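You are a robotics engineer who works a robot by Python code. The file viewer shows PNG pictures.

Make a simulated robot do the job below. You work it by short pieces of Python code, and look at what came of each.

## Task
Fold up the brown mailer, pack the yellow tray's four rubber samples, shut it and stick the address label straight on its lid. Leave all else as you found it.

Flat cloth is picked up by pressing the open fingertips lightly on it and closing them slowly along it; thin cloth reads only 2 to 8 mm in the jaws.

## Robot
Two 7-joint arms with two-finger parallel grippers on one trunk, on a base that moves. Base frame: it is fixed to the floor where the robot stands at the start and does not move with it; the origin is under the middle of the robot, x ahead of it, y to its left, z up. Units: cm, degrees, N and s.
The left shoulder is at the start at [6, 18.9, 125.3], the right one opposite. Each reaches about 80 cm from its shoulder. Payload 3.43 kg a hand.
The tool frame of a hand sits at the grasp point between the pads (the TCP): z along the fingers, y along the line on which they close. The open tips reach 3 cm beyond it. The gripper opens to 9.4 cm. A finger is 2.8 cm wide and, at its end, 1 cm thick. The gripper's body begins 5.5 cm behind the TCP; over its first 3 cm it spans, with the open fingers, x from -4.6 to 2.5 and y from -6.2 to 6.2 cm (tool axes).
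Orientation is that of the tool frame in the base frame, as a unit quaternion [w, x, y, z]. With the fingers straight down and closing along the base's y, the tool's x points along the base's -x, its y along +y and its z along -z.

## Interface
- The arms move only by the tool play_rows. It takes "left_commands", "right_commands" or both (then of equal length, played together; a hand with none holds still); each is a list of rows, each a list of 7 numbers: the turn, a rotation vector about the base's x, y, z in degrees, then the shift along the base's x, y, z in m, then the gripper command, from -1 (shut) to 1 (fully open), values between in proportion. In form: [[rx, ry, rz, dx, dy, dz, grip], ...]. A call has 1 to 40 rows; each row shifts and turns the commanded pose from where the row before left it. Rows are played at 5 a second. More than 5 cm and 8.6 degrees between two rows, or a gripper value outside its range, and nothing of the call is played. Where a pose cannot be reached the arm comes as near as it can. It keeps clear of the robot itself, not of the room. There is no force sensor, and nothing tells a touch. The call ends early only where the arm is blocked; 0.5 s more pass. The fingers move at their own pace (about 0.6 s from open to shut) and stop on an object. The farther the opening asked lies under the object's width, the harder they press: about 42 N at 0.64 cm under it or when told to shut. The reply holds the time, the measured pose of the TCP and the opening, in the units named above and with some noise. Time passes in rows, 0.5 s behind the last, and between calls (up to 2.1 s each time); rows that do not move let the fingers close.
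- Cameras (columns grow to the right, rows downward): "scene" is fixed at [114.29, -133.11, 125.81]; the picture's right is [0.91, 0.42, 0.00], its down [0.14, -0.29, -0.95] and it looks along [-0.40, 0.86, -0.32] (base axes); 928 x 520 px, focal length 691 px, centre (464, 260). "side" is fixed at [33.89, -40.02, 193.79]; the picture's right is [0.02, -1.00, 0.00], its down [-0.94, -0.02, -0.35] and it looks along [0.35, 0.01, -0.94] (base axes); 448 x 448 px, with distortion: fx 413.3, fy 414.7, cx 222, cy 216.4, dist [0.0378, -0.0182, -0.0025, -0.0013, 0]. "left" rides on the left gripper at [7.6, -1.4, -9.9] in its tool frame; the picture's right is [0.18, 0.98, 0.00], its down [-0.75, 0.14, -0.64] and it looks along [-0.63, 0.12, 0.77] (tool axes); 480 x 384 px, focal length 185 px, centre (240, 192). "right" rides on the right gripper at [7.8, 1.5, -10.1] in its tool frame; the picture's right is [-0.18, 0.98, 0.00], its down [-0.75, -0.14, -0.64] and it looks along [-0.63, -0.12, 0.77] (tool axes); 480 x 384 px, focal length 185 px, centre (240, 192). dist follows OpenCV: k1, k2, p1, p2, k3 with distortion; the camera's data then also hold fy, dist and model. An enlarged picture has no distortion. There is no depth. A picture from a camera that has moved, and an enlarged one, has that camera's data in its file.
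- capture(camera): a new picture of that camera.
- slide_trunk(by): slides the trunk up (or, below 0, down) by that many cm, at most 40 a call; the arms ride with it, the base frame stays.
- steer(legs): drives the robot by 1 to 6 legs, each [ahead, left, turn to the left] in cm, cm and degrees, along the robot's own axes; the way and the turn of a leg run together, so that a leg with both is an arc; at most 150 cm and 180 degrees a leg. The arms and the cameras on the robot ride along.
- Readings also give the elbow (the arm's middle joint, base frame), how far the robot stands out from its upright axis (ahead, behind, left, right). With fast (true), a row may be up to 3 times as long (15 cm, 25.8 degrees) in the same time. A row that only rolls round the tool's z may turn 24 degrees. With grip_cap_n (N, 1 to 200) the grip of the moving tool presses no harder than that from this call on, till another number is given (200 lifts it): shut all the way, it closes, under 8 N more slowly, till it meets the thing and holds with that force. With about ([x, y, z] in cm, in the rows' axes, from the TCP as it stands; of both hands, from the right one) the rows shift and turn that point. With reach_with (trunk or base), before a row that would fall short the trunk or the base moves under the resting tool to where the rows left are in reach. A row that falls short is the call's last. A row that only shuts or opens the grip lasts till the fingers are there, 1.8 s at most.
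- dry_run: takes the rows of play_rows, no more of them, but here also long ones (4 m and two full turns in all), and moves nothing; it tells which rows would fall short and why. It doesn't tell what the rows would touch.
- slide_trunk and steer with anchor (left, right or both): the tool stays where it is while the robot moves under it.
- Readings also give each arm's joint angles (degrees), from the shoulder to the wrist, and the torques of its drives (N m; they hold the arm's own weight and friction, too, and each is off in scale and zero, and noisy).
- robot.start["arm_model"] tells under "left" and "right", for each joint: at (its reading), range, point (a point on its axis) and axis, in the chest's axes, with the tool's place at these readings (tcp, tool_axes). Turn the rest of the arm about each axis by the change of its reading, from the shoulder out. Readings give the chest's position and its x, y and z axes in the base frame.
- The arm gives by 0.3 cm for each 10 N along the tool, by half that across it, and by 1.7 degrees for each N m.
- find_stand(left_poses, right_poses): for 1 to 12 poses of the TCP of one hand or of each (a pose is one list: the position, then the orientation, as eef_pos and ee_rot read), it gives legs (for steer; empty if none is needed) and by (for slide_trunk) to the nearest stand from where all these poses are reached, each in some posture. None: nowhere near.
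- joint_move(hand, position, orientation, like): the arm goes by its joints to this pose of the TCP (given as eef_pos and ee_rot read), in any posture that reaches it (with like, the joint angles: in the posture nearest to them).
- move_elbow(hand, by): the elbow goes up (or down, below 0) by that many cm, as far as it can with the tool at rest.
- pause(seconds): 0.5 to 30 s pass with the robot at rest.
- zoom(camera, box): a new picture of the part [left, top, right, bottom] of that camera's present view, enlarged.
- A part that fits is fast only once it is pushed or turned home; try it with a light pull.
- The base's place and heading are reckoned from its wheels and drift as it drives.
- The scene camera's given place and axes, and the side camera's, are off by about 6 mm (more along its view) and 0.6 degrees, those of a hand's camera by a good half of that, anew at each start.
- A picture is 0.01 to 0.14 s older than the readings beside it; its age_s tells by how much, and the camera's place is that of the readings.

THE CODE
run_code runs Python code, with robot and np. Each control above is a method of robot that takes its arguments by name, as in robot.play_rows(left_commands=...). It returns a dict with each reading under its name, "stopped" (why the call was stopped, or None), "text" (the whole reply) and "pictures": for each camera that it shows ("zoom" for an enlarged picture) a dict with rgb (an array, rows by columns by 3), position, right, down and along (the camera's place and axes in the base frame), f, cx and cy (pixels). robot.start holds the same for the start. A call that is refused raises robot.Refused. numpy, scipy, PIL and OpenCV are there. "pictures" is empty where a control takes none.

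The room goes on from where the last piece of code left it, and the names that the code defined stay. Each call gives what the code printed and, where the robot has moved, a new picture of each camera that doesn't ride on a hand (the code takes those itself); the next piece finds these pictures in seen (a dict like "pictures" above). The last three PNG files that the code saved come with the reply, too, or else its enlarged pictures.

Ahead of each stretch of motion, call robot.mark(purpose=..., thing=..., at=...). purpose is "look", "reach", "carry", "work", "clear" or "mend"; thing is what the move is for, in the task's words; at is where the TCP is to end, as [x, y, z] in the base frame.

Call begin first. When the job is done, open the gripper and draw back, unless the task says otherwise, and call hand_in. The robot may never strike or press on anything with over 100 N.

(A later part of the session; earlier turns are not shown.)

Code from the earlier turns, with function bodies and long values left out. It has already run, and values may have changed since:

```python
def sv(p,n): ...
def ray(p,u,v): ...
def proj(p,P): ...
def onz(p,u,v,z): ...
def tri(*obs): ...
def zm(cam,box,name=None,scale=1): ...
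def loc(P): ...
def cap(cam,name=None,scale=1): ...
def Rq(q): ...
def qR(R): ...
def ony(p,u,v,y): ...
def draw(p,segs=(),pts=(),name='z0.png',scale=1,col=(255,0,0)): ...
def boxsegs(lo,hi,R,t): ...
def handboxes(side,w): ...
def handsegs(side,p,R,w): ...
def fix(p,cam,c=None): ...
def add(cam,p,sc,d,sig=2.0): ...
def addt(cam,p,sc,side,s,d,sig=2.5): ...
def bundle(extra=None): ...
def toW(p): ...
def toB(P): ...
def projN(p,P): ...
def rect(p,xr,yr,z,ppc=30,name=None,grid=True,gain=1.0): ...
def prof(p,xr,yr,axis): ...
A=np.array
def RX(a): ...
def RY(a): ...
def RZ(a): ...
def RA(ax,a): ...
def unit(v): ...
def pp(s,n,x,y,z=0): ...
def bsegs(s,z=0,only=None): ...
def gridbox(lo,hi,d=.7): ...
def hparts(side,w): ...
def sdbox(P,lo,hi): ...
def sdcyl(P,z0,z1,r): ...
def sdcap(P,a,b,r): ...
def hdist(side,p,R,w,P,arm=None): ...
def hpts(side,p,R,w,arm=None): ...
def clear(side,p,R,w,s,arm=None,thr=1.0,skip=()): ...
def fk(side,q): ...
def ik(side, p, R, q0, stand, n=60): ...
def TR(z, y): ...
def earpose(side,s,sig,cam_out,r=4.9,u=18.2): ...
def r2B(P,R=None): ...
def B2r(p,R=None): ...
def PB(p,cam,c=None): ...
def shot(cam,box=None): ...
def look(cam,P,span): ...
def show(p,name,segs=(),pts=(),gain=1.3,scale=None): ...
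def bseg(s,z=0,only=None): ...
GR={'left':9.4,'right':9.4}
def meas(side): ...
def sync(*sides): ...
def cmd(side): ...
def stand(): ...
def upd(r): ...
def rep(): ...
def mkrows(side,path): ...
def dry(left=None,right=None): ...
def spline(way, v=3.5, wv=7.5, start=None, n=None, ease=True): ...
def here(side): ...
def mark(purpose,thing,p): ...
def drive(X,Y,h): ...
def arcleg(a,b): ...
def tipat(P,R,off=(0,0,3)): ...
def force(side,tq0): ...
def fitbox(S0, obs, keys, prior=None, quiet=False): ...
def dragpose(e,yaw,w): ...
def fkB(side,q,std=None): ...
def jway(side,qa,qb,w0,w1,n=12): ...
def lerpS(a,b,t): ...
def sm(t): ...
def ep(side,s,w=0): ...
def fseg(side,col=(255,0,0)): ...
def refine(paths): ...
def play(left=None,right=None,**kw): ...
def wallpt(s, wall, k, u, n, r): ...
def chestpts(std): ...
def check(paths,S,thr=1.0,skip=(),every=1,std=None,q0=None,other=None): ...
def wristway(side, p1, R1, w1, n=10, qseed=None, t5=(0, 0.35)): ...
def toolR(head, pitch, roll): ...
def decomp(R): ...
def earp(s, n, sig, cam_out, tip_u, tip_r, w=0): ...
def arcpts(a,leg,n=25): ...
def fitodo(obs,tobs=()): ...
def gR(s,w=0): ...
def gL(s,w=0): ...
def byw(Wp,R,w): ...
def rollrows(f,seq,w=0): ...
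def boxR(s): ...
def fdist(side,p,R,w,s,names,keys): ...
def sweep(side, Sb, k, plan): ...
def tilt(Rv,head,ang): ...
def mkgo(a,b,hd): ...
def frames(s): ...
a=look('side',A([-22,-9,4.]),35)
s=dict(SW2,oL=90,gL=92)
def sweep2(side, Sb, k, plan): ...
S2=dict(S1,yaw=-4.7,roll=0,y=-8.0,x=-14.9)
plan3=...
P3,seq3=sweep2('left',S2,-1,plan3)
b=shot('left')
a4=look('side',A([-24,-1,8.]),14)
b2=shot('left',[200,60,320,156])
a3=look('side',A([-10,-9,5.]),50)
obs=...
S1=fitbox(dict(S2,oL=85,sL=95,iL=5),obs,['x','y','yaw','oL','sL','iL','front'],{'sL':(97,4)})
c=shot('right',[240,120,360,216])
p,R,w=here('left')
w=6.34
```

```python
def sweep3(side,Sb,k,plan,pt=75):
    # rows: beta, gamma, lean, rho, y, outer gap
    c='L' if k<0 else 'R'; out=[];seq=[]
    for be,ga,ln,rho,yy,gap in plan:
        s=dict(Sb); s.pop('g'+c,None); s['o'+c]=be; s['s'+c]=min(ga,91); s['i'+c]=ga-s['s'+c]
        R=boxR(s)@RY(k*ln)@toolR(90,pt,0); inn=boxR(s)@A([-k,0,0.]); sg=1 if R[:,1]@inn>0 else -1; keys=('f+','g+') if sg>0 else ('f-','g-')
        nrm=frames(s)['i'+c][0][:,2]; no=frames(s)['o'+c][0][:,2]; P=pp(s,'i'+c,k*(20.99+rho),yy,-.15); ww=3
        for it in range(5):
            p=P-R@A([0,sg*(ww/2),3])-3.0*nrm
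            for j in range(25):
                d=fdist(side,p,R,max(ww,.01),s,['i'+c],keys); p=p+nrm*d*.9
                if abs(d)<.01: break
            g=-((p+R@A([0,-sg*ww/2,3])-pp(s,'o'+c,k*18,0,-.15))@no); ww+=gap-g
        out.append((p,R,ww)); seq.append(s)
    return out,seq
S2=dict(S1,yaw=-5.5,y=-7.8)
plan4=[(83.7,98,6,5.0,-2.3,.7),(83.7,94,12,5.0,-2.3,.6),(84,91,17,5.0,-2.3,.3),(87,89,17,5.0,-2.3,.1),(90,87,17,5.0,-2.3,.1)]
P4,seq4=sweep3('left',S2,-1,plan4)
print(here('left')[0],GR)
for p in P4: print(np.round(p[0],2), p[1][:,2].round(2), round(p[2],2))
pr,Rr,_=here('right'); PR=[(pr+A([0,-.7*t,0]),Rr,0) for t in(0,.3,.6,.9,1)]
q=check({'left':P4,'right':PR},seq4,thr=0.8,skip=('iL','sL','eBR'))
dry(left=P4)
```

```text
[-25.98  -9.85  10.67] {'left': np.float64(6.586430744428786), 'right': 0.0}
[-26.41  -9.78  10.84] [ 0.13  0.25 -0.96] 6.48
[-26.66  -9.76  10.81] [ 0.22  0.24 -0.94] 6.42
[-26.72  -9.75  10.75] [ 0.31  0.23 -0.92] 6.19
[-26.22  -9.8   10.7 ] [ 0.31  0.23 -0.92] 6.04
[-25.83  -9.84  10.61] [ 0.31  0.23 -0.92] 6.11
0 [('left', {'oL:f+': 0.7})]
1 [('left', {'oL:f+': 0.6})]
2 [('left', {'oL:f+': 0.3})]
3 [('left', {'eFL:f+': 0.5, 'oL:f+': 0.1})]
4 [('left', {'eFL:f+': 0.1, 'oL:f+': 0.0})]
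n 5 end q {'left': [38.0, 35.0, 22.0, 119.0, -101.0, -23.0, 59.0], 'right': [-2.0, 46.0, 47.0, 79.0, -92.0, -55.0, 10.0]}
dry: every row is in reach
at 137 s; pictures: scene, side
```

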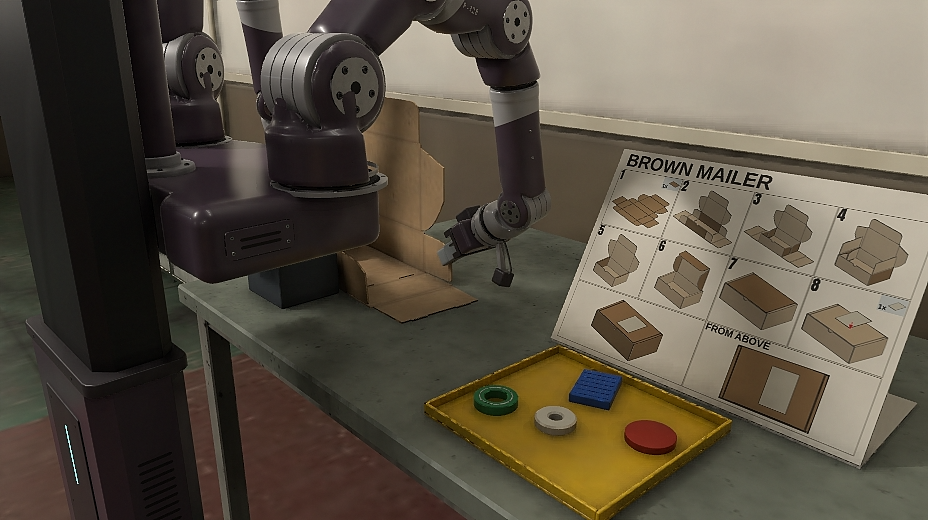

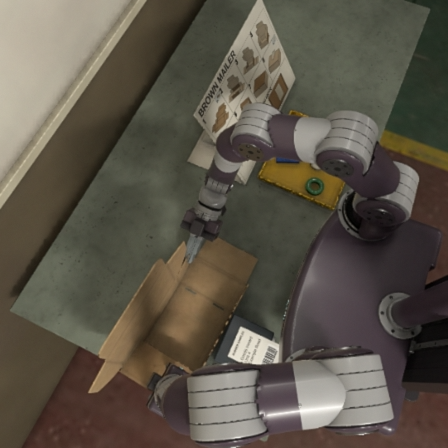

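```python
def constw(P,w,k=-1):
    out=[]
    for p,R,ww in P:
        y=R[:,1]*(1 if R[0,1]*(-k)>0 else -1); out.append((p+y*(w-ww)/2,R,w))
    return out
P4c=constw(P4,6.1); PR=[(pr+A([0,-.4*t,0]),Rr,0) for t in(0,.3,.6,.9,1)]
mark('mend','left side wall of the mailer',P4c[-1][0])
play(left=P4c,right=PR); rep()
b=shot('left'); show(b,'z0.png',bseg(seq4[-1]))
a4=look('side',A([-24,-1,8.]),14); show(a4,'z1.png')
b2=shot('left',[200,60,320,156]); show(b2,'z2.png')
```

```text
left tcp [-26.02 -10.18  10.69] err [-0.18 -0.34  0.08] rot err [ 0.  -0.2  0.2] w 6.13 q [  39.   38.   18.  122. -100.  -23.   58.] tq [ -2.38 -10.33  -3.92  -0.5    0.06  -1.71  -0.05]
right tcp [ 6.02 -1.46  6.43] err [0.01 0.37 0.13] rot err [ 1.  -0.4 -1.3] w 0.17 q [ -2.  44.  50.  76. -91. -54.  11.] tq [ -2.44 -12.15  -6.27  -0.46  -0.34  -1.79  -0.02]
t 138.2 stand [  5.67 -42.96  91.14  37.78]
at 138 s; pictures: scene, side, z0.png, z1.png, z2.png
```

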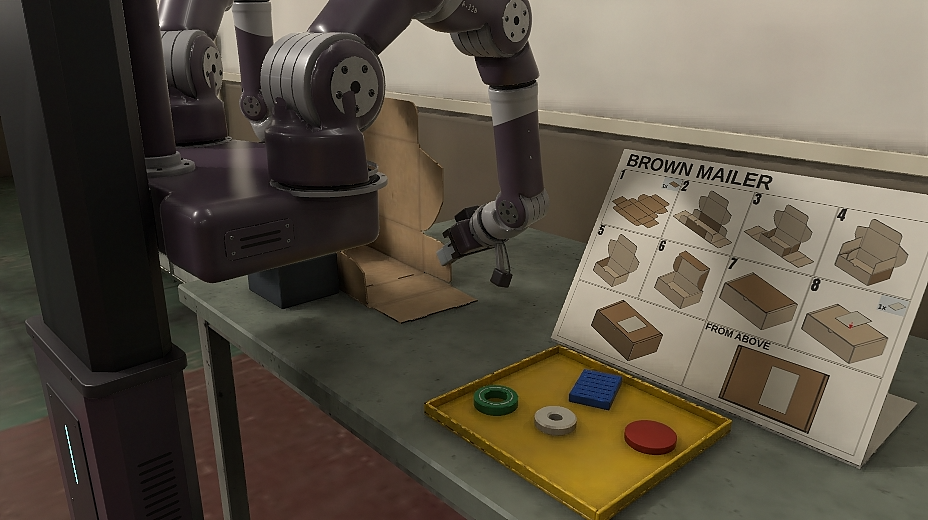

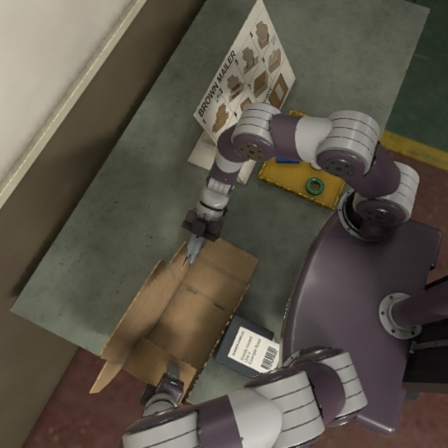

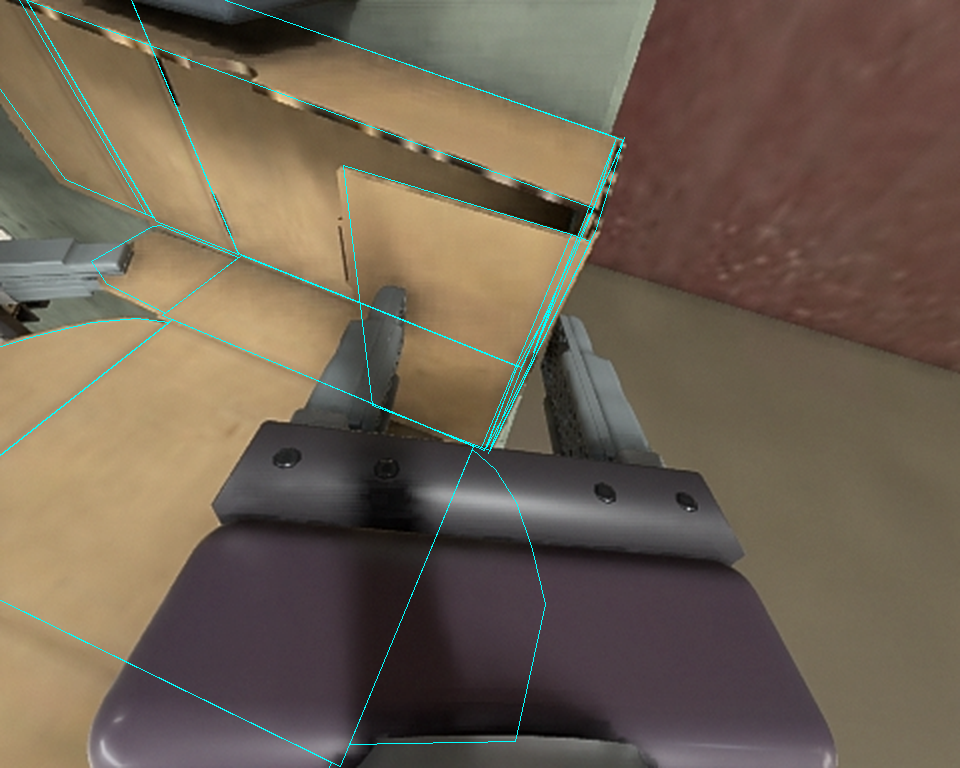

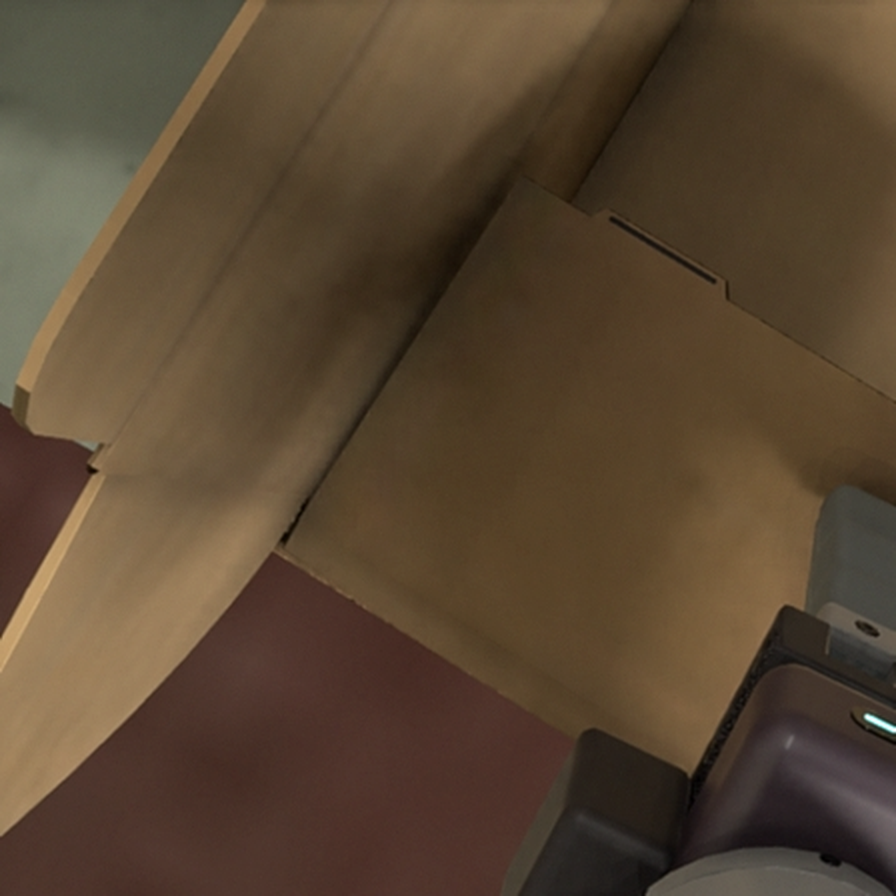

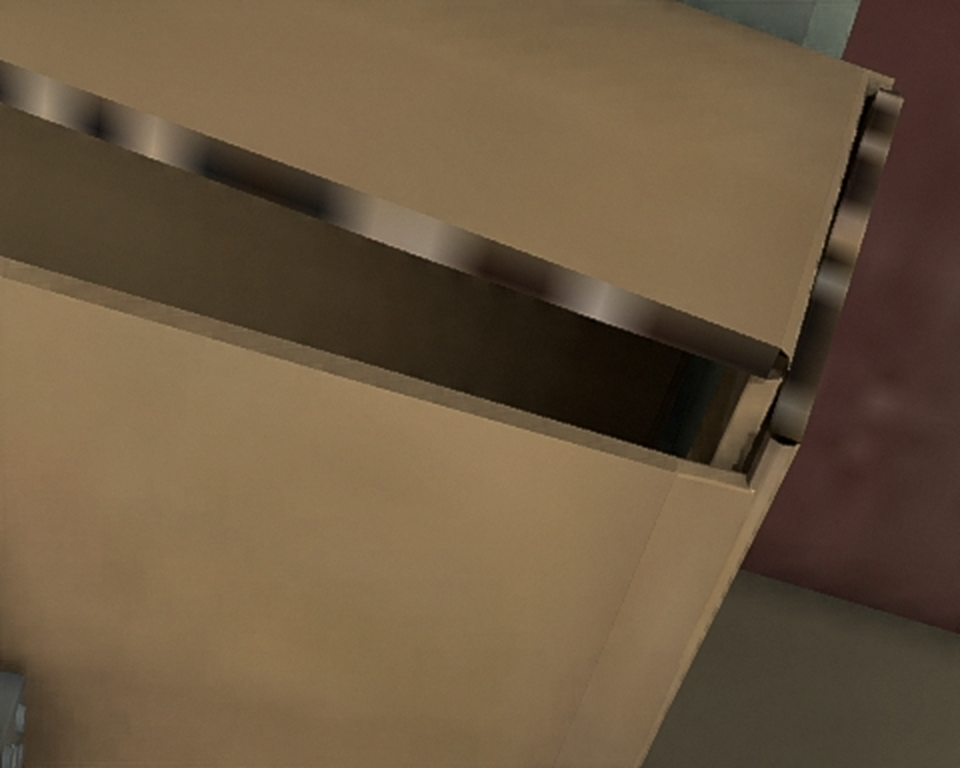

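```python
plan5=[(90,93,17,5.0,-2.3,.1),(90,99,17,5.1,-2.3,.1),(90,105,17,5.2,-2.3,.1)]
P5,seq5=sweep3('left',S2,-1,plan5); P5c=constw(P5,6.1)
for p in P5c: print(p[0].round(2))
mark('work','left side wall of the mailer',P5c[-1][0])
play(left=P5c); rep()
b=shot('left'); show(b,'z0.png',bseg(seq5[-1]))
c=shot('right',[240,120,360,216]); show(c,'z1.png',gain=1.9)
b2=shot('left',[200,60,320,156]); show(b2,'z2.png')
```

```text
[-25.84  -9.84  10.02]
[-25.84  -9.84   9.4 ]
[-25.84  -9.84   8.75]
left tcp [-26.12 -10.12   8.69] err [-0.28 -0.29 -0.06] rot err [ 0.1 -0.3  0.1] w 6.15 q [ 39.  39.  21. 118. -96. -23.  52.] tq [ -0.76 -10.04  -3.9    0.47   0.04  -1.33  -0.13]
right tcp [ 6.   -1.44  6.35] err [-0.01  0.39  0.05] rot err [ 1.  -0.2 -1.3] w 0.17 q [ -2.  44.  50.  76. -91. -54.  11.] tq [ -1.77 -12.21  -6.53  -0.9   -0.36  -1.56  -0.03]
t 139.1 stand [  5.67 -42.92  91.14  37.78]
at 139 s; pictures: scene, side, z0.png, z1.png, z2.png
```

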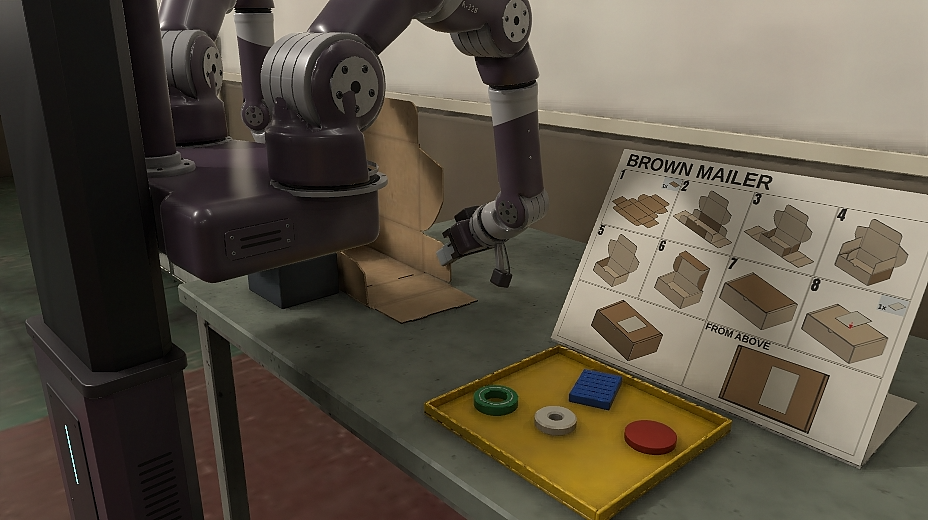

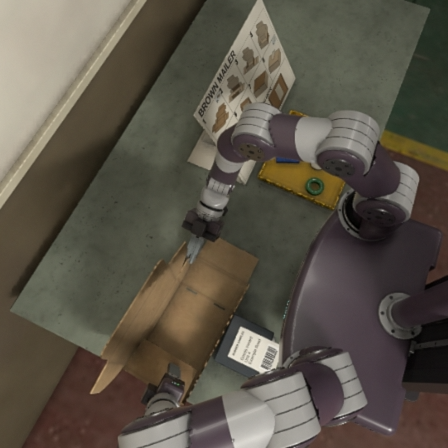

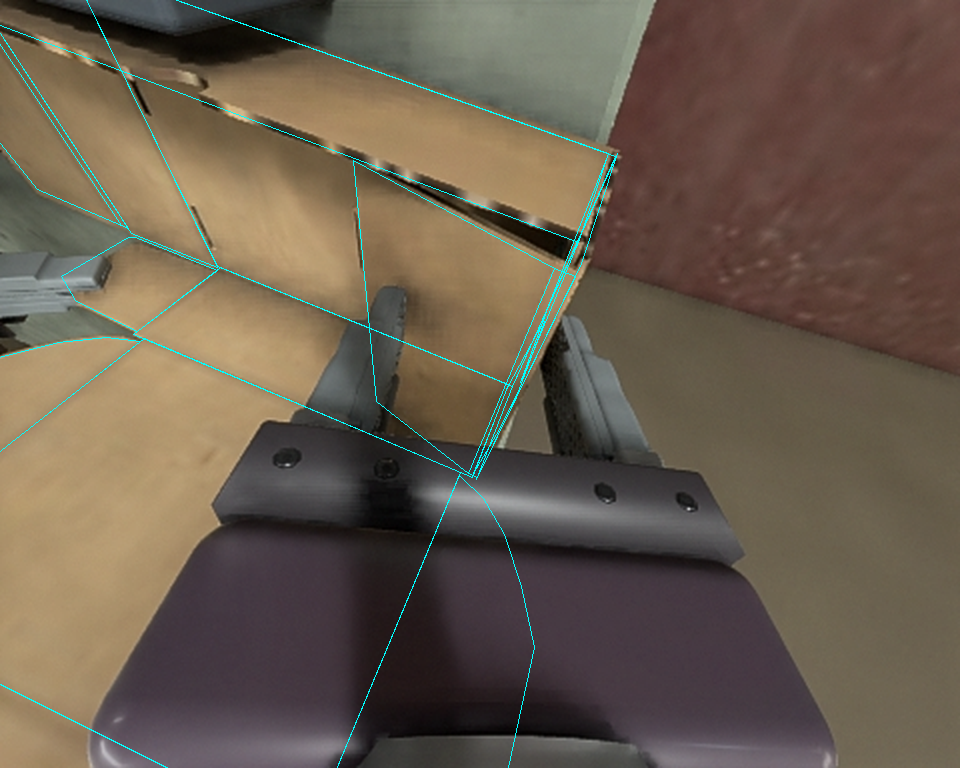

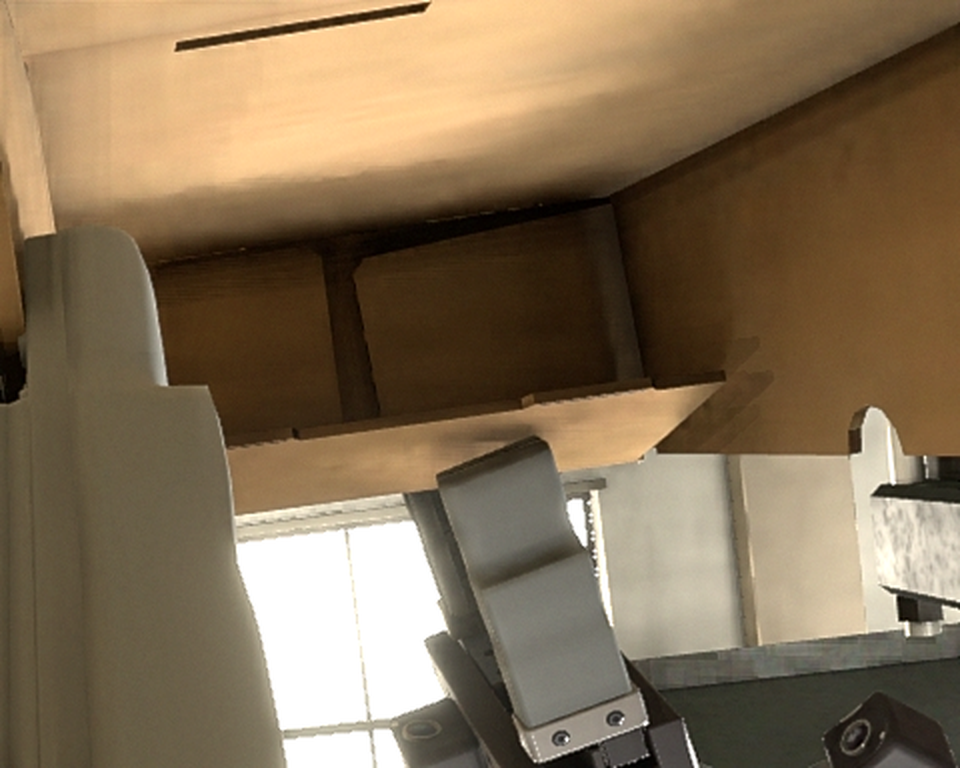

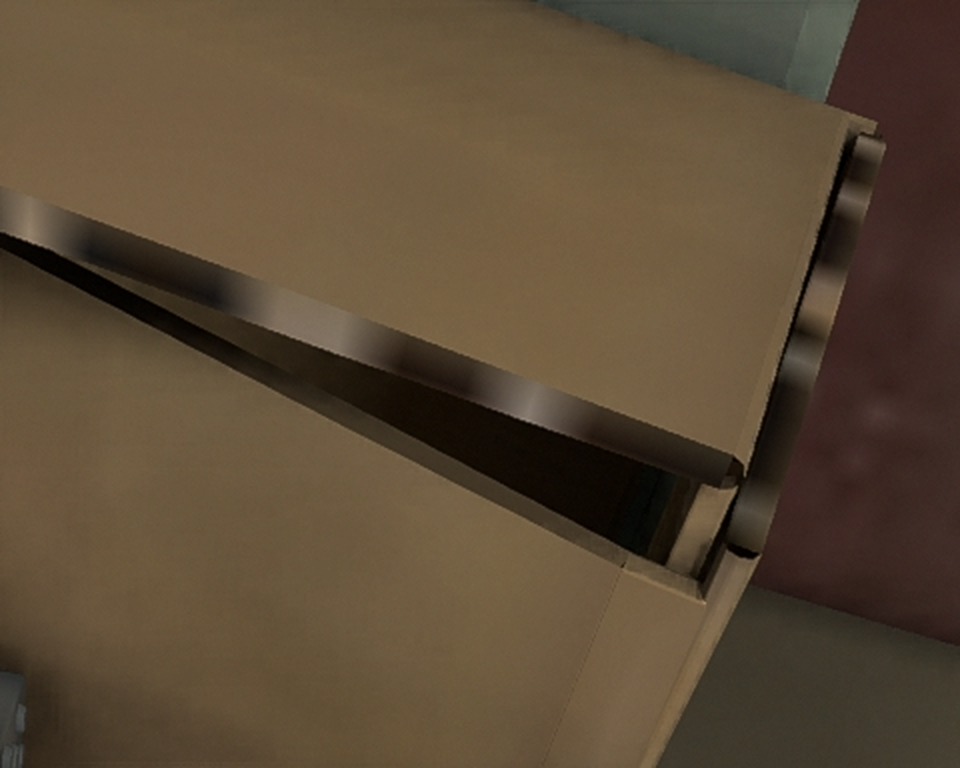

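```python
plan6=[(90,113,17,5.2,-2.3,.15),(90,123,16,5.2,-2.2,.15),(90,133,14,5.3,-2.1,.15),(90,143,11,5.4,-2,.15),(90,152,8,5.6,-1.9,.2),(90,160,5,5.8,-1.8,.25),(90,166,2,5.9,-1.7,.3)]
P6,seq6=sweep3('left',S2,-1,plan6)
for p in P6: print(p[0].round(2),round(p[2],2))
q=check({'left':P6},seq6,thr=0.5,skip=('iL','sL','oL'))
mark('work','left side wall of the mailer',P6[-1][0])
play(left=P6); rep()
b=shot('left'); show(b,'z0.png',bseg(seq6[-1]))
c=shot('right',[240,120,360,216]); show(c,'z1.png',gain=1.9)
a=look('side',A([-22,-7,4.]),24); show(a,'z2.png')
```

```text
[-25.91  -9.83   8.06] 6.06
[-26.04  -9.72   7.38] 5.62
[-26.13  -9.61   6.82] 5.17
[-26.29  -9.49   6.28] 4.47
[-26.5   -9.37   5.75] 3.78
[-26.65  -9.25   5.38] 3.22
[-26.8   -9.14   5.18] 2.69
0 [('left', {'eFL:f+': 0.2})]
4 [('left', {'eFL:f+': 0.3})]
6 [('left', {'eFL:f+': 0.4})]
n 7 end q {'left': [31.0, 23.0, 56.0, 98.0, -53.0, -13.0, 15.0]}
left tcp [-26.66  -9.51   5.57] err [ 0.14 -0.37  0.39] rot err [ 0.2 -0.4  0.1] w 2.84 q [ 32.  24.  54.  99. -55. -14.  17.] tq [-0.62 -8.16 -4.5  -1.32  0.16 -0.2  -0.24]
right tcp [ 6.04 -1.48  6.36] err [0.03 0.35 0.06] rot err [ 1.1 -0.3 -1.3] w 0.17 q [ -2.  44.  50.  76. -91. -54.  11.] tq [ -1.34 -12.11  -6.72  -0.81  -0.34  -1.73  -0.05]
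t 140.9 stand [  5.91 -43.05  91.14  37.79]
at 141 s; pictures: scene, side, z0.png, z1.png, z2.png
```

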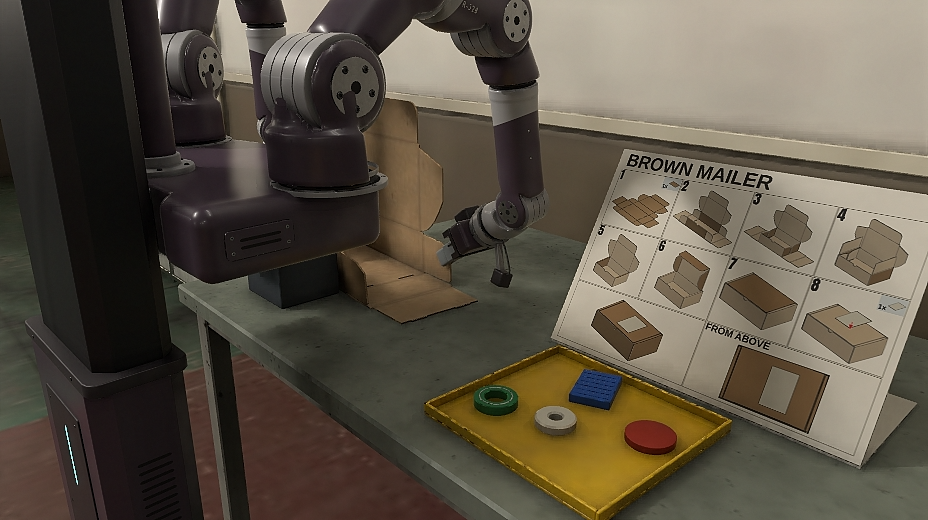

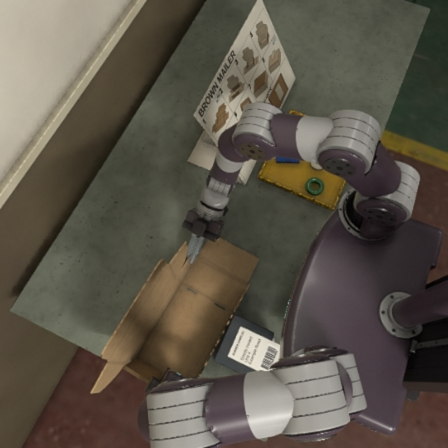

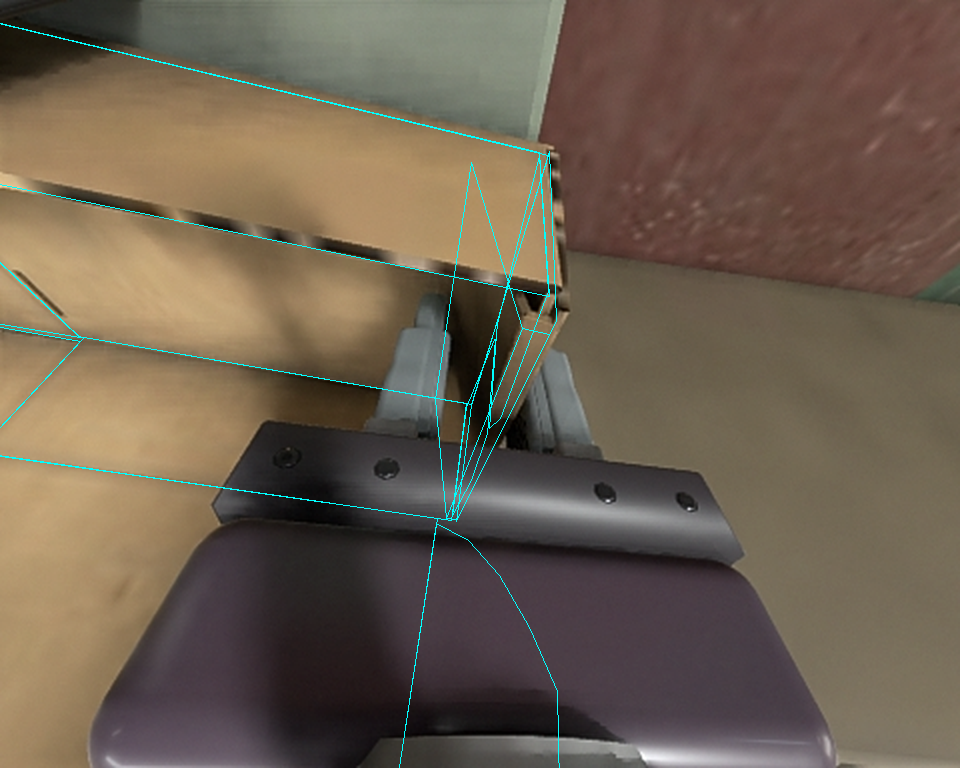

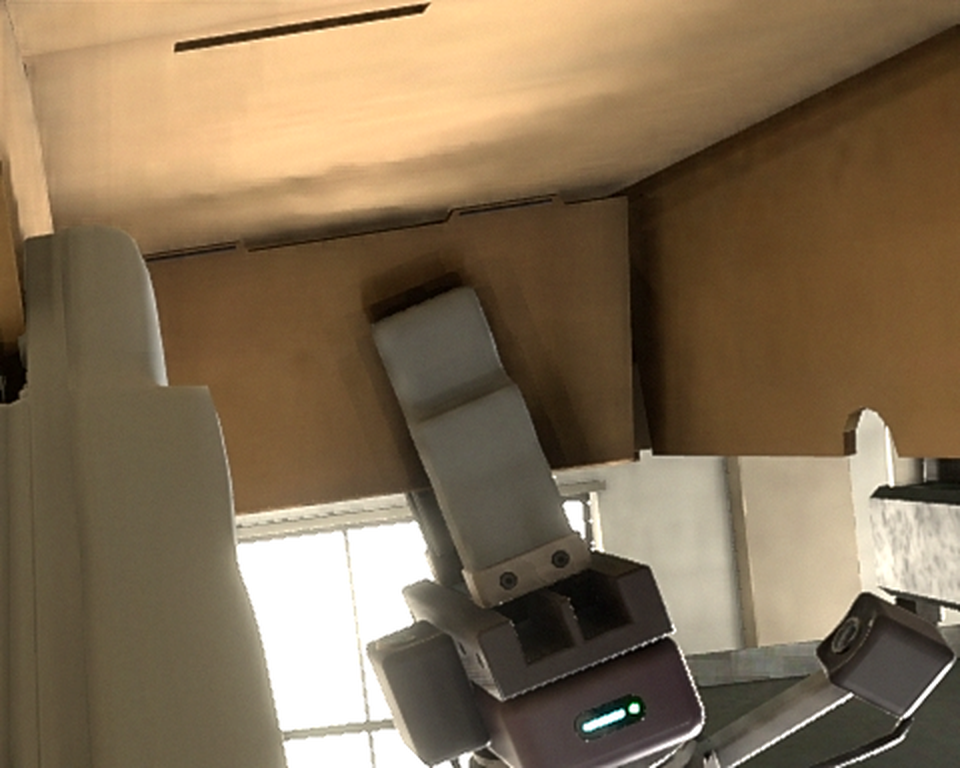

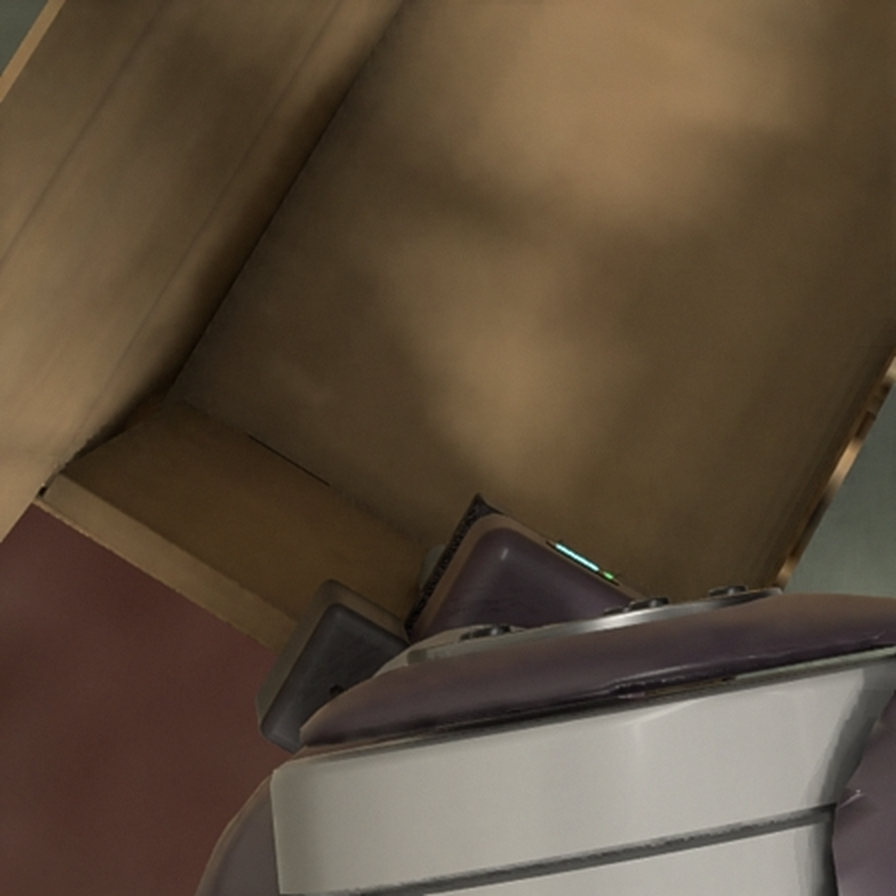

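```python
def bx(s,x,y,z): 
    R,t=frames(s)['base']; return R@A([x,y,z-.15])+t
def tobox(s,P):
    R,t=frames(s)['base']; return (A(P)-t)@R+A([0,0,.15])
p0=here('left')[0]; pb=tobox(S2,p0); print(pb)
Rw=boxR(S2)@toolR(90,75,0)
P7=[(bx(S2,-12.9+max(w,1.3)/2,pb[1],5.3),Rw,w) for w in(2.2,1.7,1.2,0,0)]
for p in P7: print(p[0].round(2))
mark('work','left side wall of the mailer',P7[-1][0])
play(left=P7); rep()
b=shot('left',[200,90,340,202]); show(b,'z0.png')
c=shot('right',[250,125,330,189]); show(c,'z1.png',gain=1.9)
a=look('side',A([-25,-4,4.]),16); show(a,'z2.png',gain=1.6)
```

```text
[-11.74  -2.48   5.15]
[-26.86  -9.13   5.33]
[-27.11  -9.11   5.33]
[-27.31  -9.09   5.33]
[-27.31  -9.09   5.33]
[-27.31  -9.09   5.33]
left tcp [-27.14  -9.61   5.49] err [ 0.18 -0.52  0.16] rot err [ 0.2 -3.   0.2] w 2.22 q [ 33.  25.  53. 100. -56. -14.  17.] tq [-0.61 -8.85 -3.68 -1.16  0.08  1.16 -0.7 ]
right tcp [ 5.98 -1.46  6.31] err [-0.03  0.37  0.01] rot err [ 1.1 -0.2 -1.2] w 0.17 q [ -2.  44.  51.  76. -90. -54.  11.] tq [ -1.43 -12.11  -6.86  -1.18  -0.34  -1.62   0.01]
t 142.0 stand [  5.77 -42.99  91.14  37.62]
at 142 s; pictures: scene, side, z0.png, z1.png, z2.png
```

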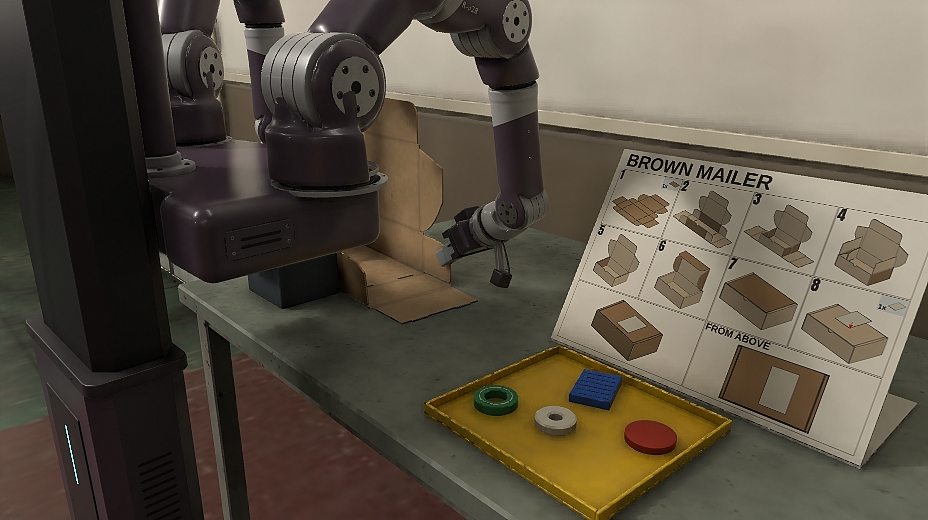

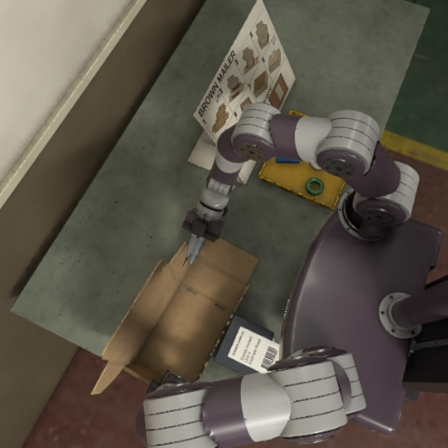

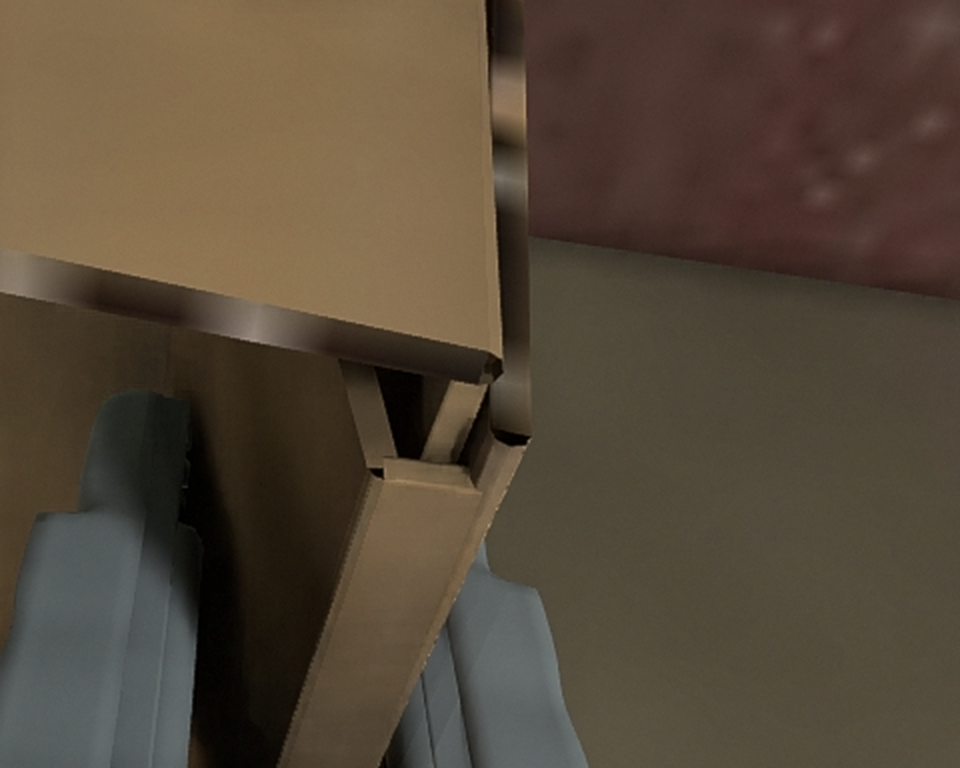

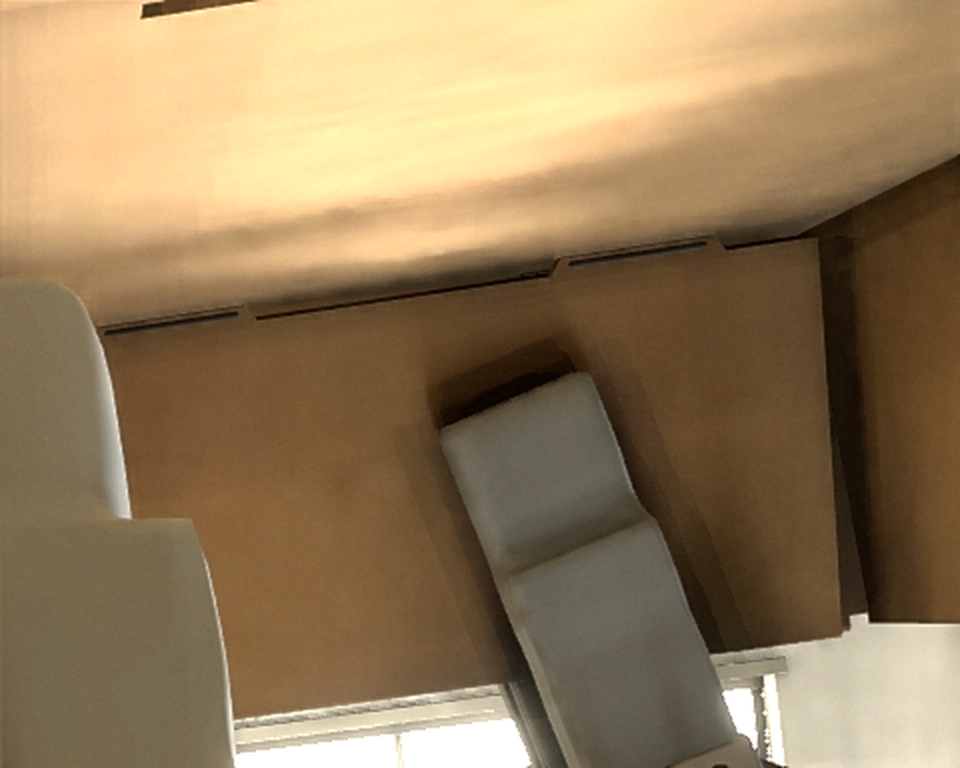

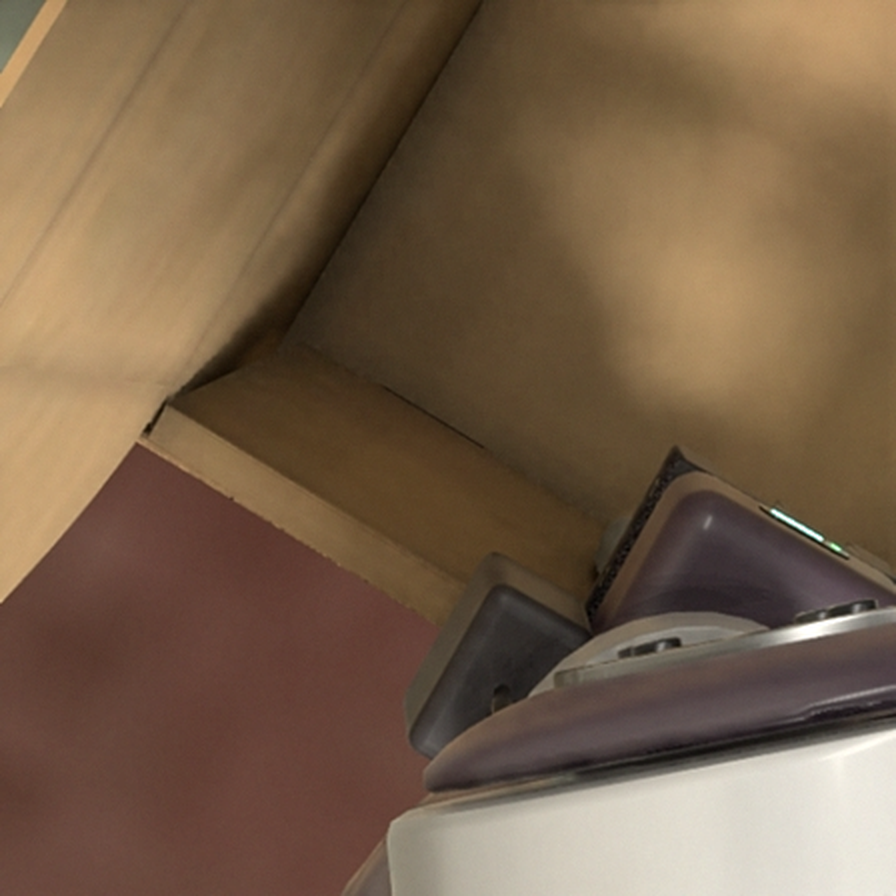

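```python
p0,R0,_=here('left'); tip=p0+R0[:,2]*2.6
P8=[]
for ln,dz in((3,.1),(6,.2),(9,.25),(9,.25)):
    R=boxR(S2)@RY(-ln)@toolR(90,75,0); P8.append((tip+A([.2*ln/9,0,dz])-R[:,2]*2.6,R,0))
mark('work','left side wall of the mailer',P8[-1][0])
play(left=P8); rep()
b=shot('left',[200,90,340,202]); show(b,'z0.png')
c=shot('right',[250,125,330,189]); show(c,'z1.png',gain=1.9)
a=look('side',A([-25,-4,4.]),16); show(a,'z2.png',gain=1.6)
```

```text
left tcp [-27.75  -9.32   5.49] err [-0.25 -0.27 -0.06] rot err [ 0.2  2.1 -0.3] w 1.64 q [ 36.  34.  38. 107. -69. -16.  28.] tq [ -0.98 -12.37  -6.55  -2.07   0.44  -1.66   0.34]
right tcp [ 5.96 -1.47  6.39] err [-0.05  0.36  0.09] rot err [ 1.  -0.5 -1.2] w 0.17 q [ -2.  44.  50.  76. -91. -54.  11.] tq [ -0.25 -10.77  -5.78  -0.72  -0.29  -0.62  -0.02]
t 143.3 stand [  5.71 -43.08  91.14  37.67]
at 143 s; pictures: scene, side, z0.png, z1.png, z2.png
```

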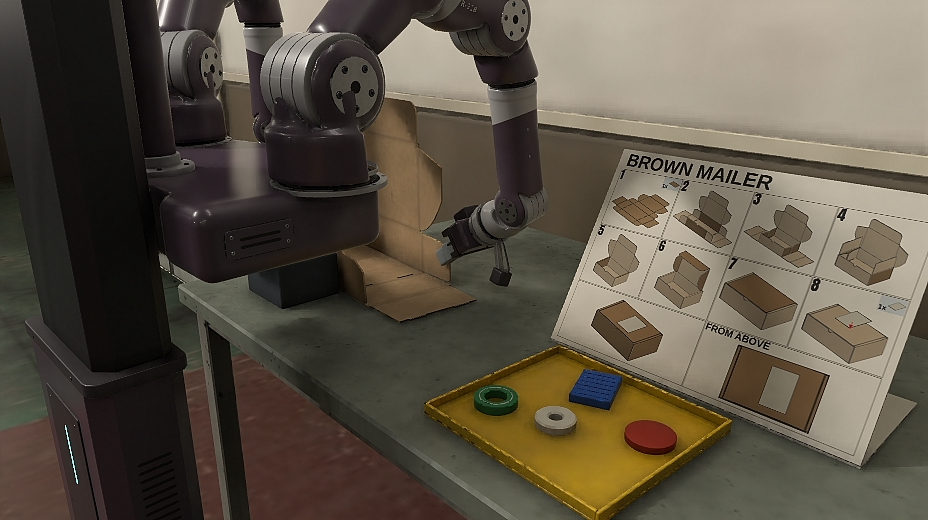

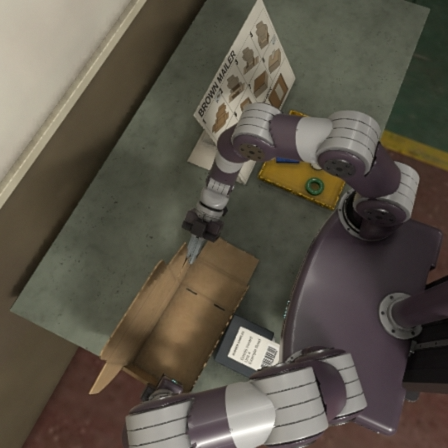

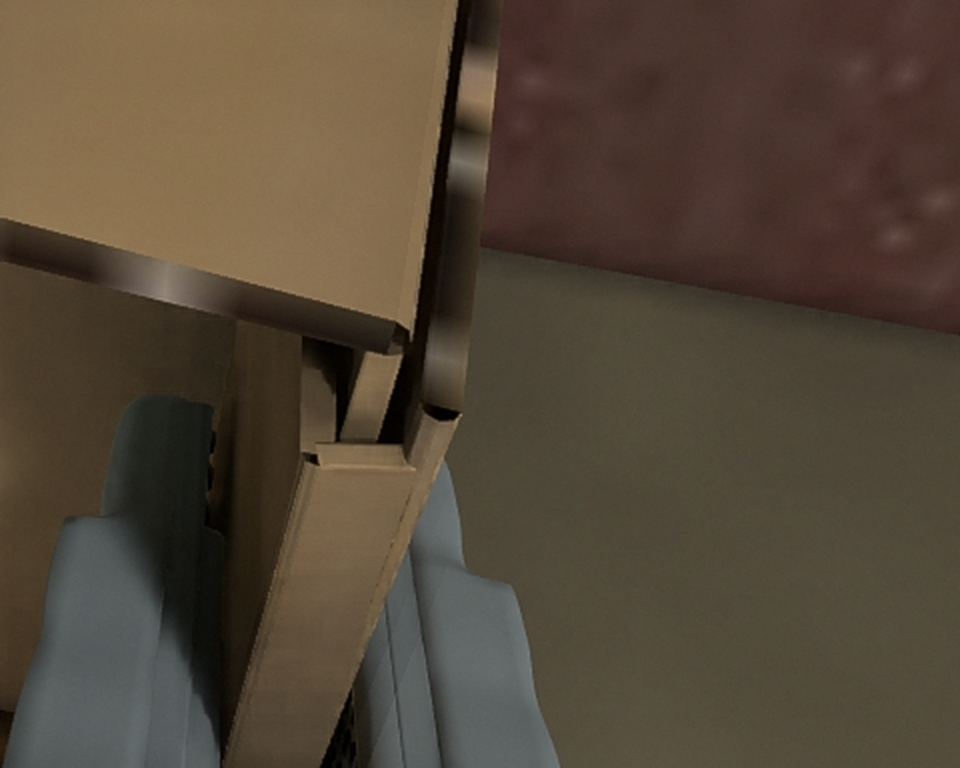

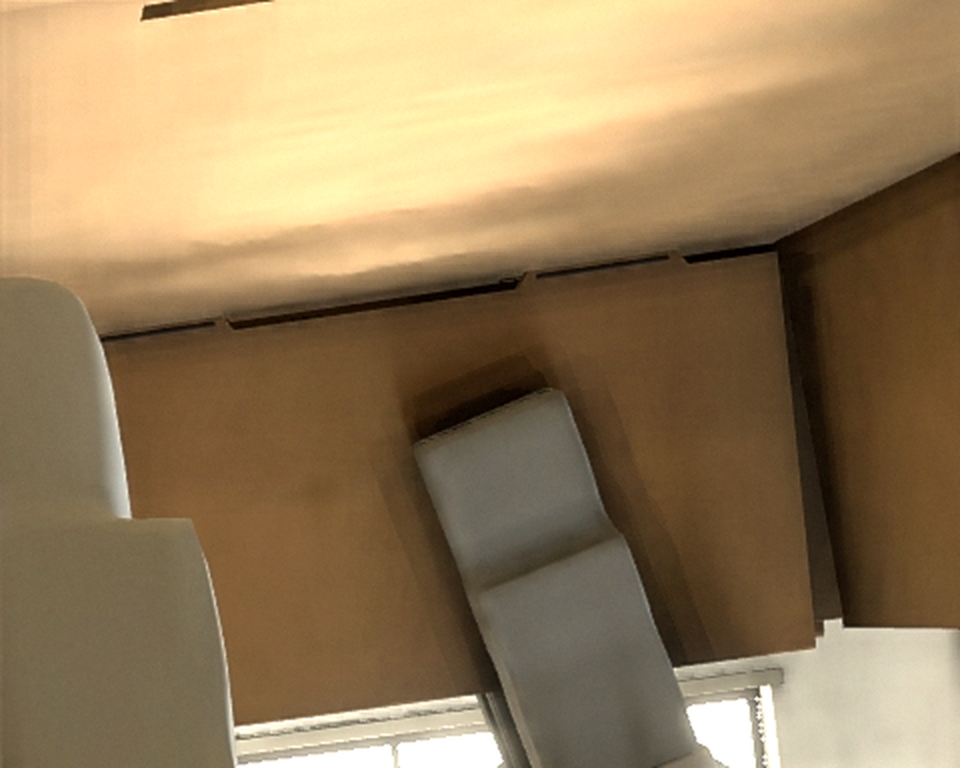

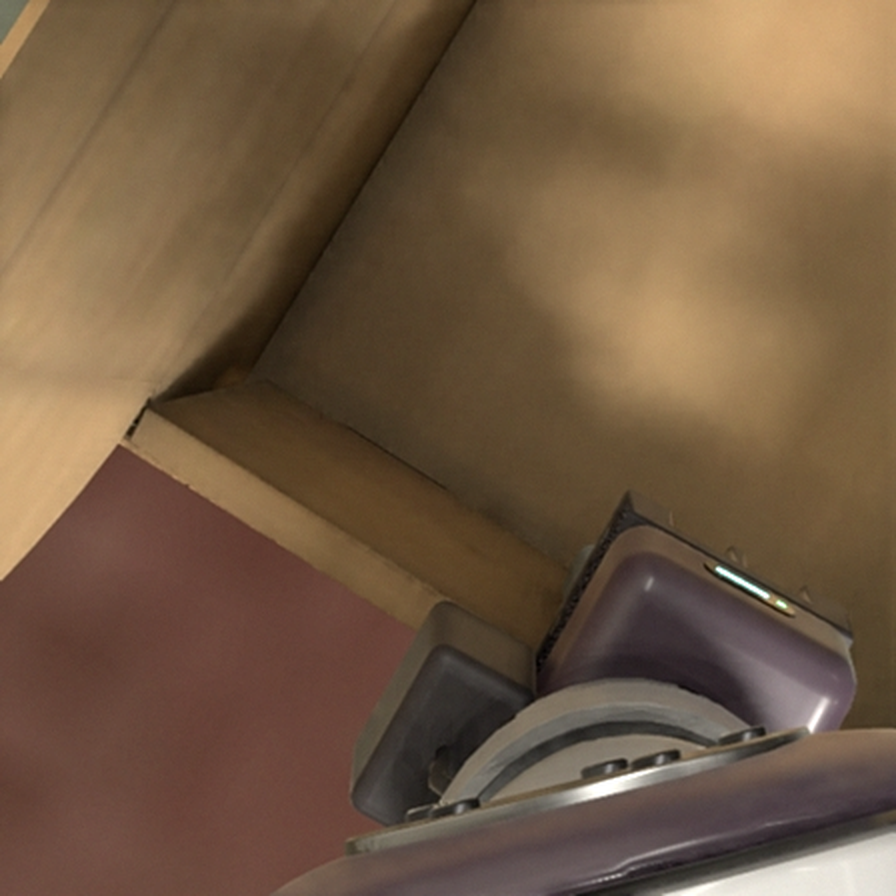

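```python
p0,R0,_=here('left'); tip=p0+R0[:,2]*2.6; print(tip)
P8=[]
for ln,dx in((5,-.1),(1,-.2),(-3,-.3),(-3,-.3),(0,-.3),(0,-.3)):
    R=boxR(S2)@RY(-ln)@toolR(90,75,0); P8.append((tip+A([dx,0,0])-R[:,2]*2.6,R,0))
mark('work','left side wall of the mailer',P8[-1][0])
play(left=P8); rep()
b=shot('left',[200,90,340,202]); show(b,'z0.png')
c=shot('right',[250,125,330,189]); show(c,'z1.png',gain=1.9)
a=look('side',A([-25,-4,4.]),16); show(a,'z2.png',gain=1.6)
```

```text
[-27.05  -8.42   3.07]
left tcp [-27.61  -9.24   5.63] err [-0.2  -0.15  0.05] rot err [ 0.4 -0.2 -0. ] w 1.26 q [ 32.  22.  57.  98. -50. -13.  11.] tq [-0.96 -9.86 -6.31 -0.84  0.31 -0.94  0.16]
right tcp [ 5.97 -1.39  6.36] err [-0.04  0.44  0.06] rot err [ 0.9 -0.4 -1.2] w 0.17 q [ -2.  44.  50.  76. -91. -54.  11.] tq [ -1.39 -11.71  -6.53  -0.91  -0.26  -1.4   -0.02]
t 144.9 stand [  5.73 -43.08  91.14  37.67]
at 145 s; pictures: scene, side, z0.png, z1.png, z2.png
```

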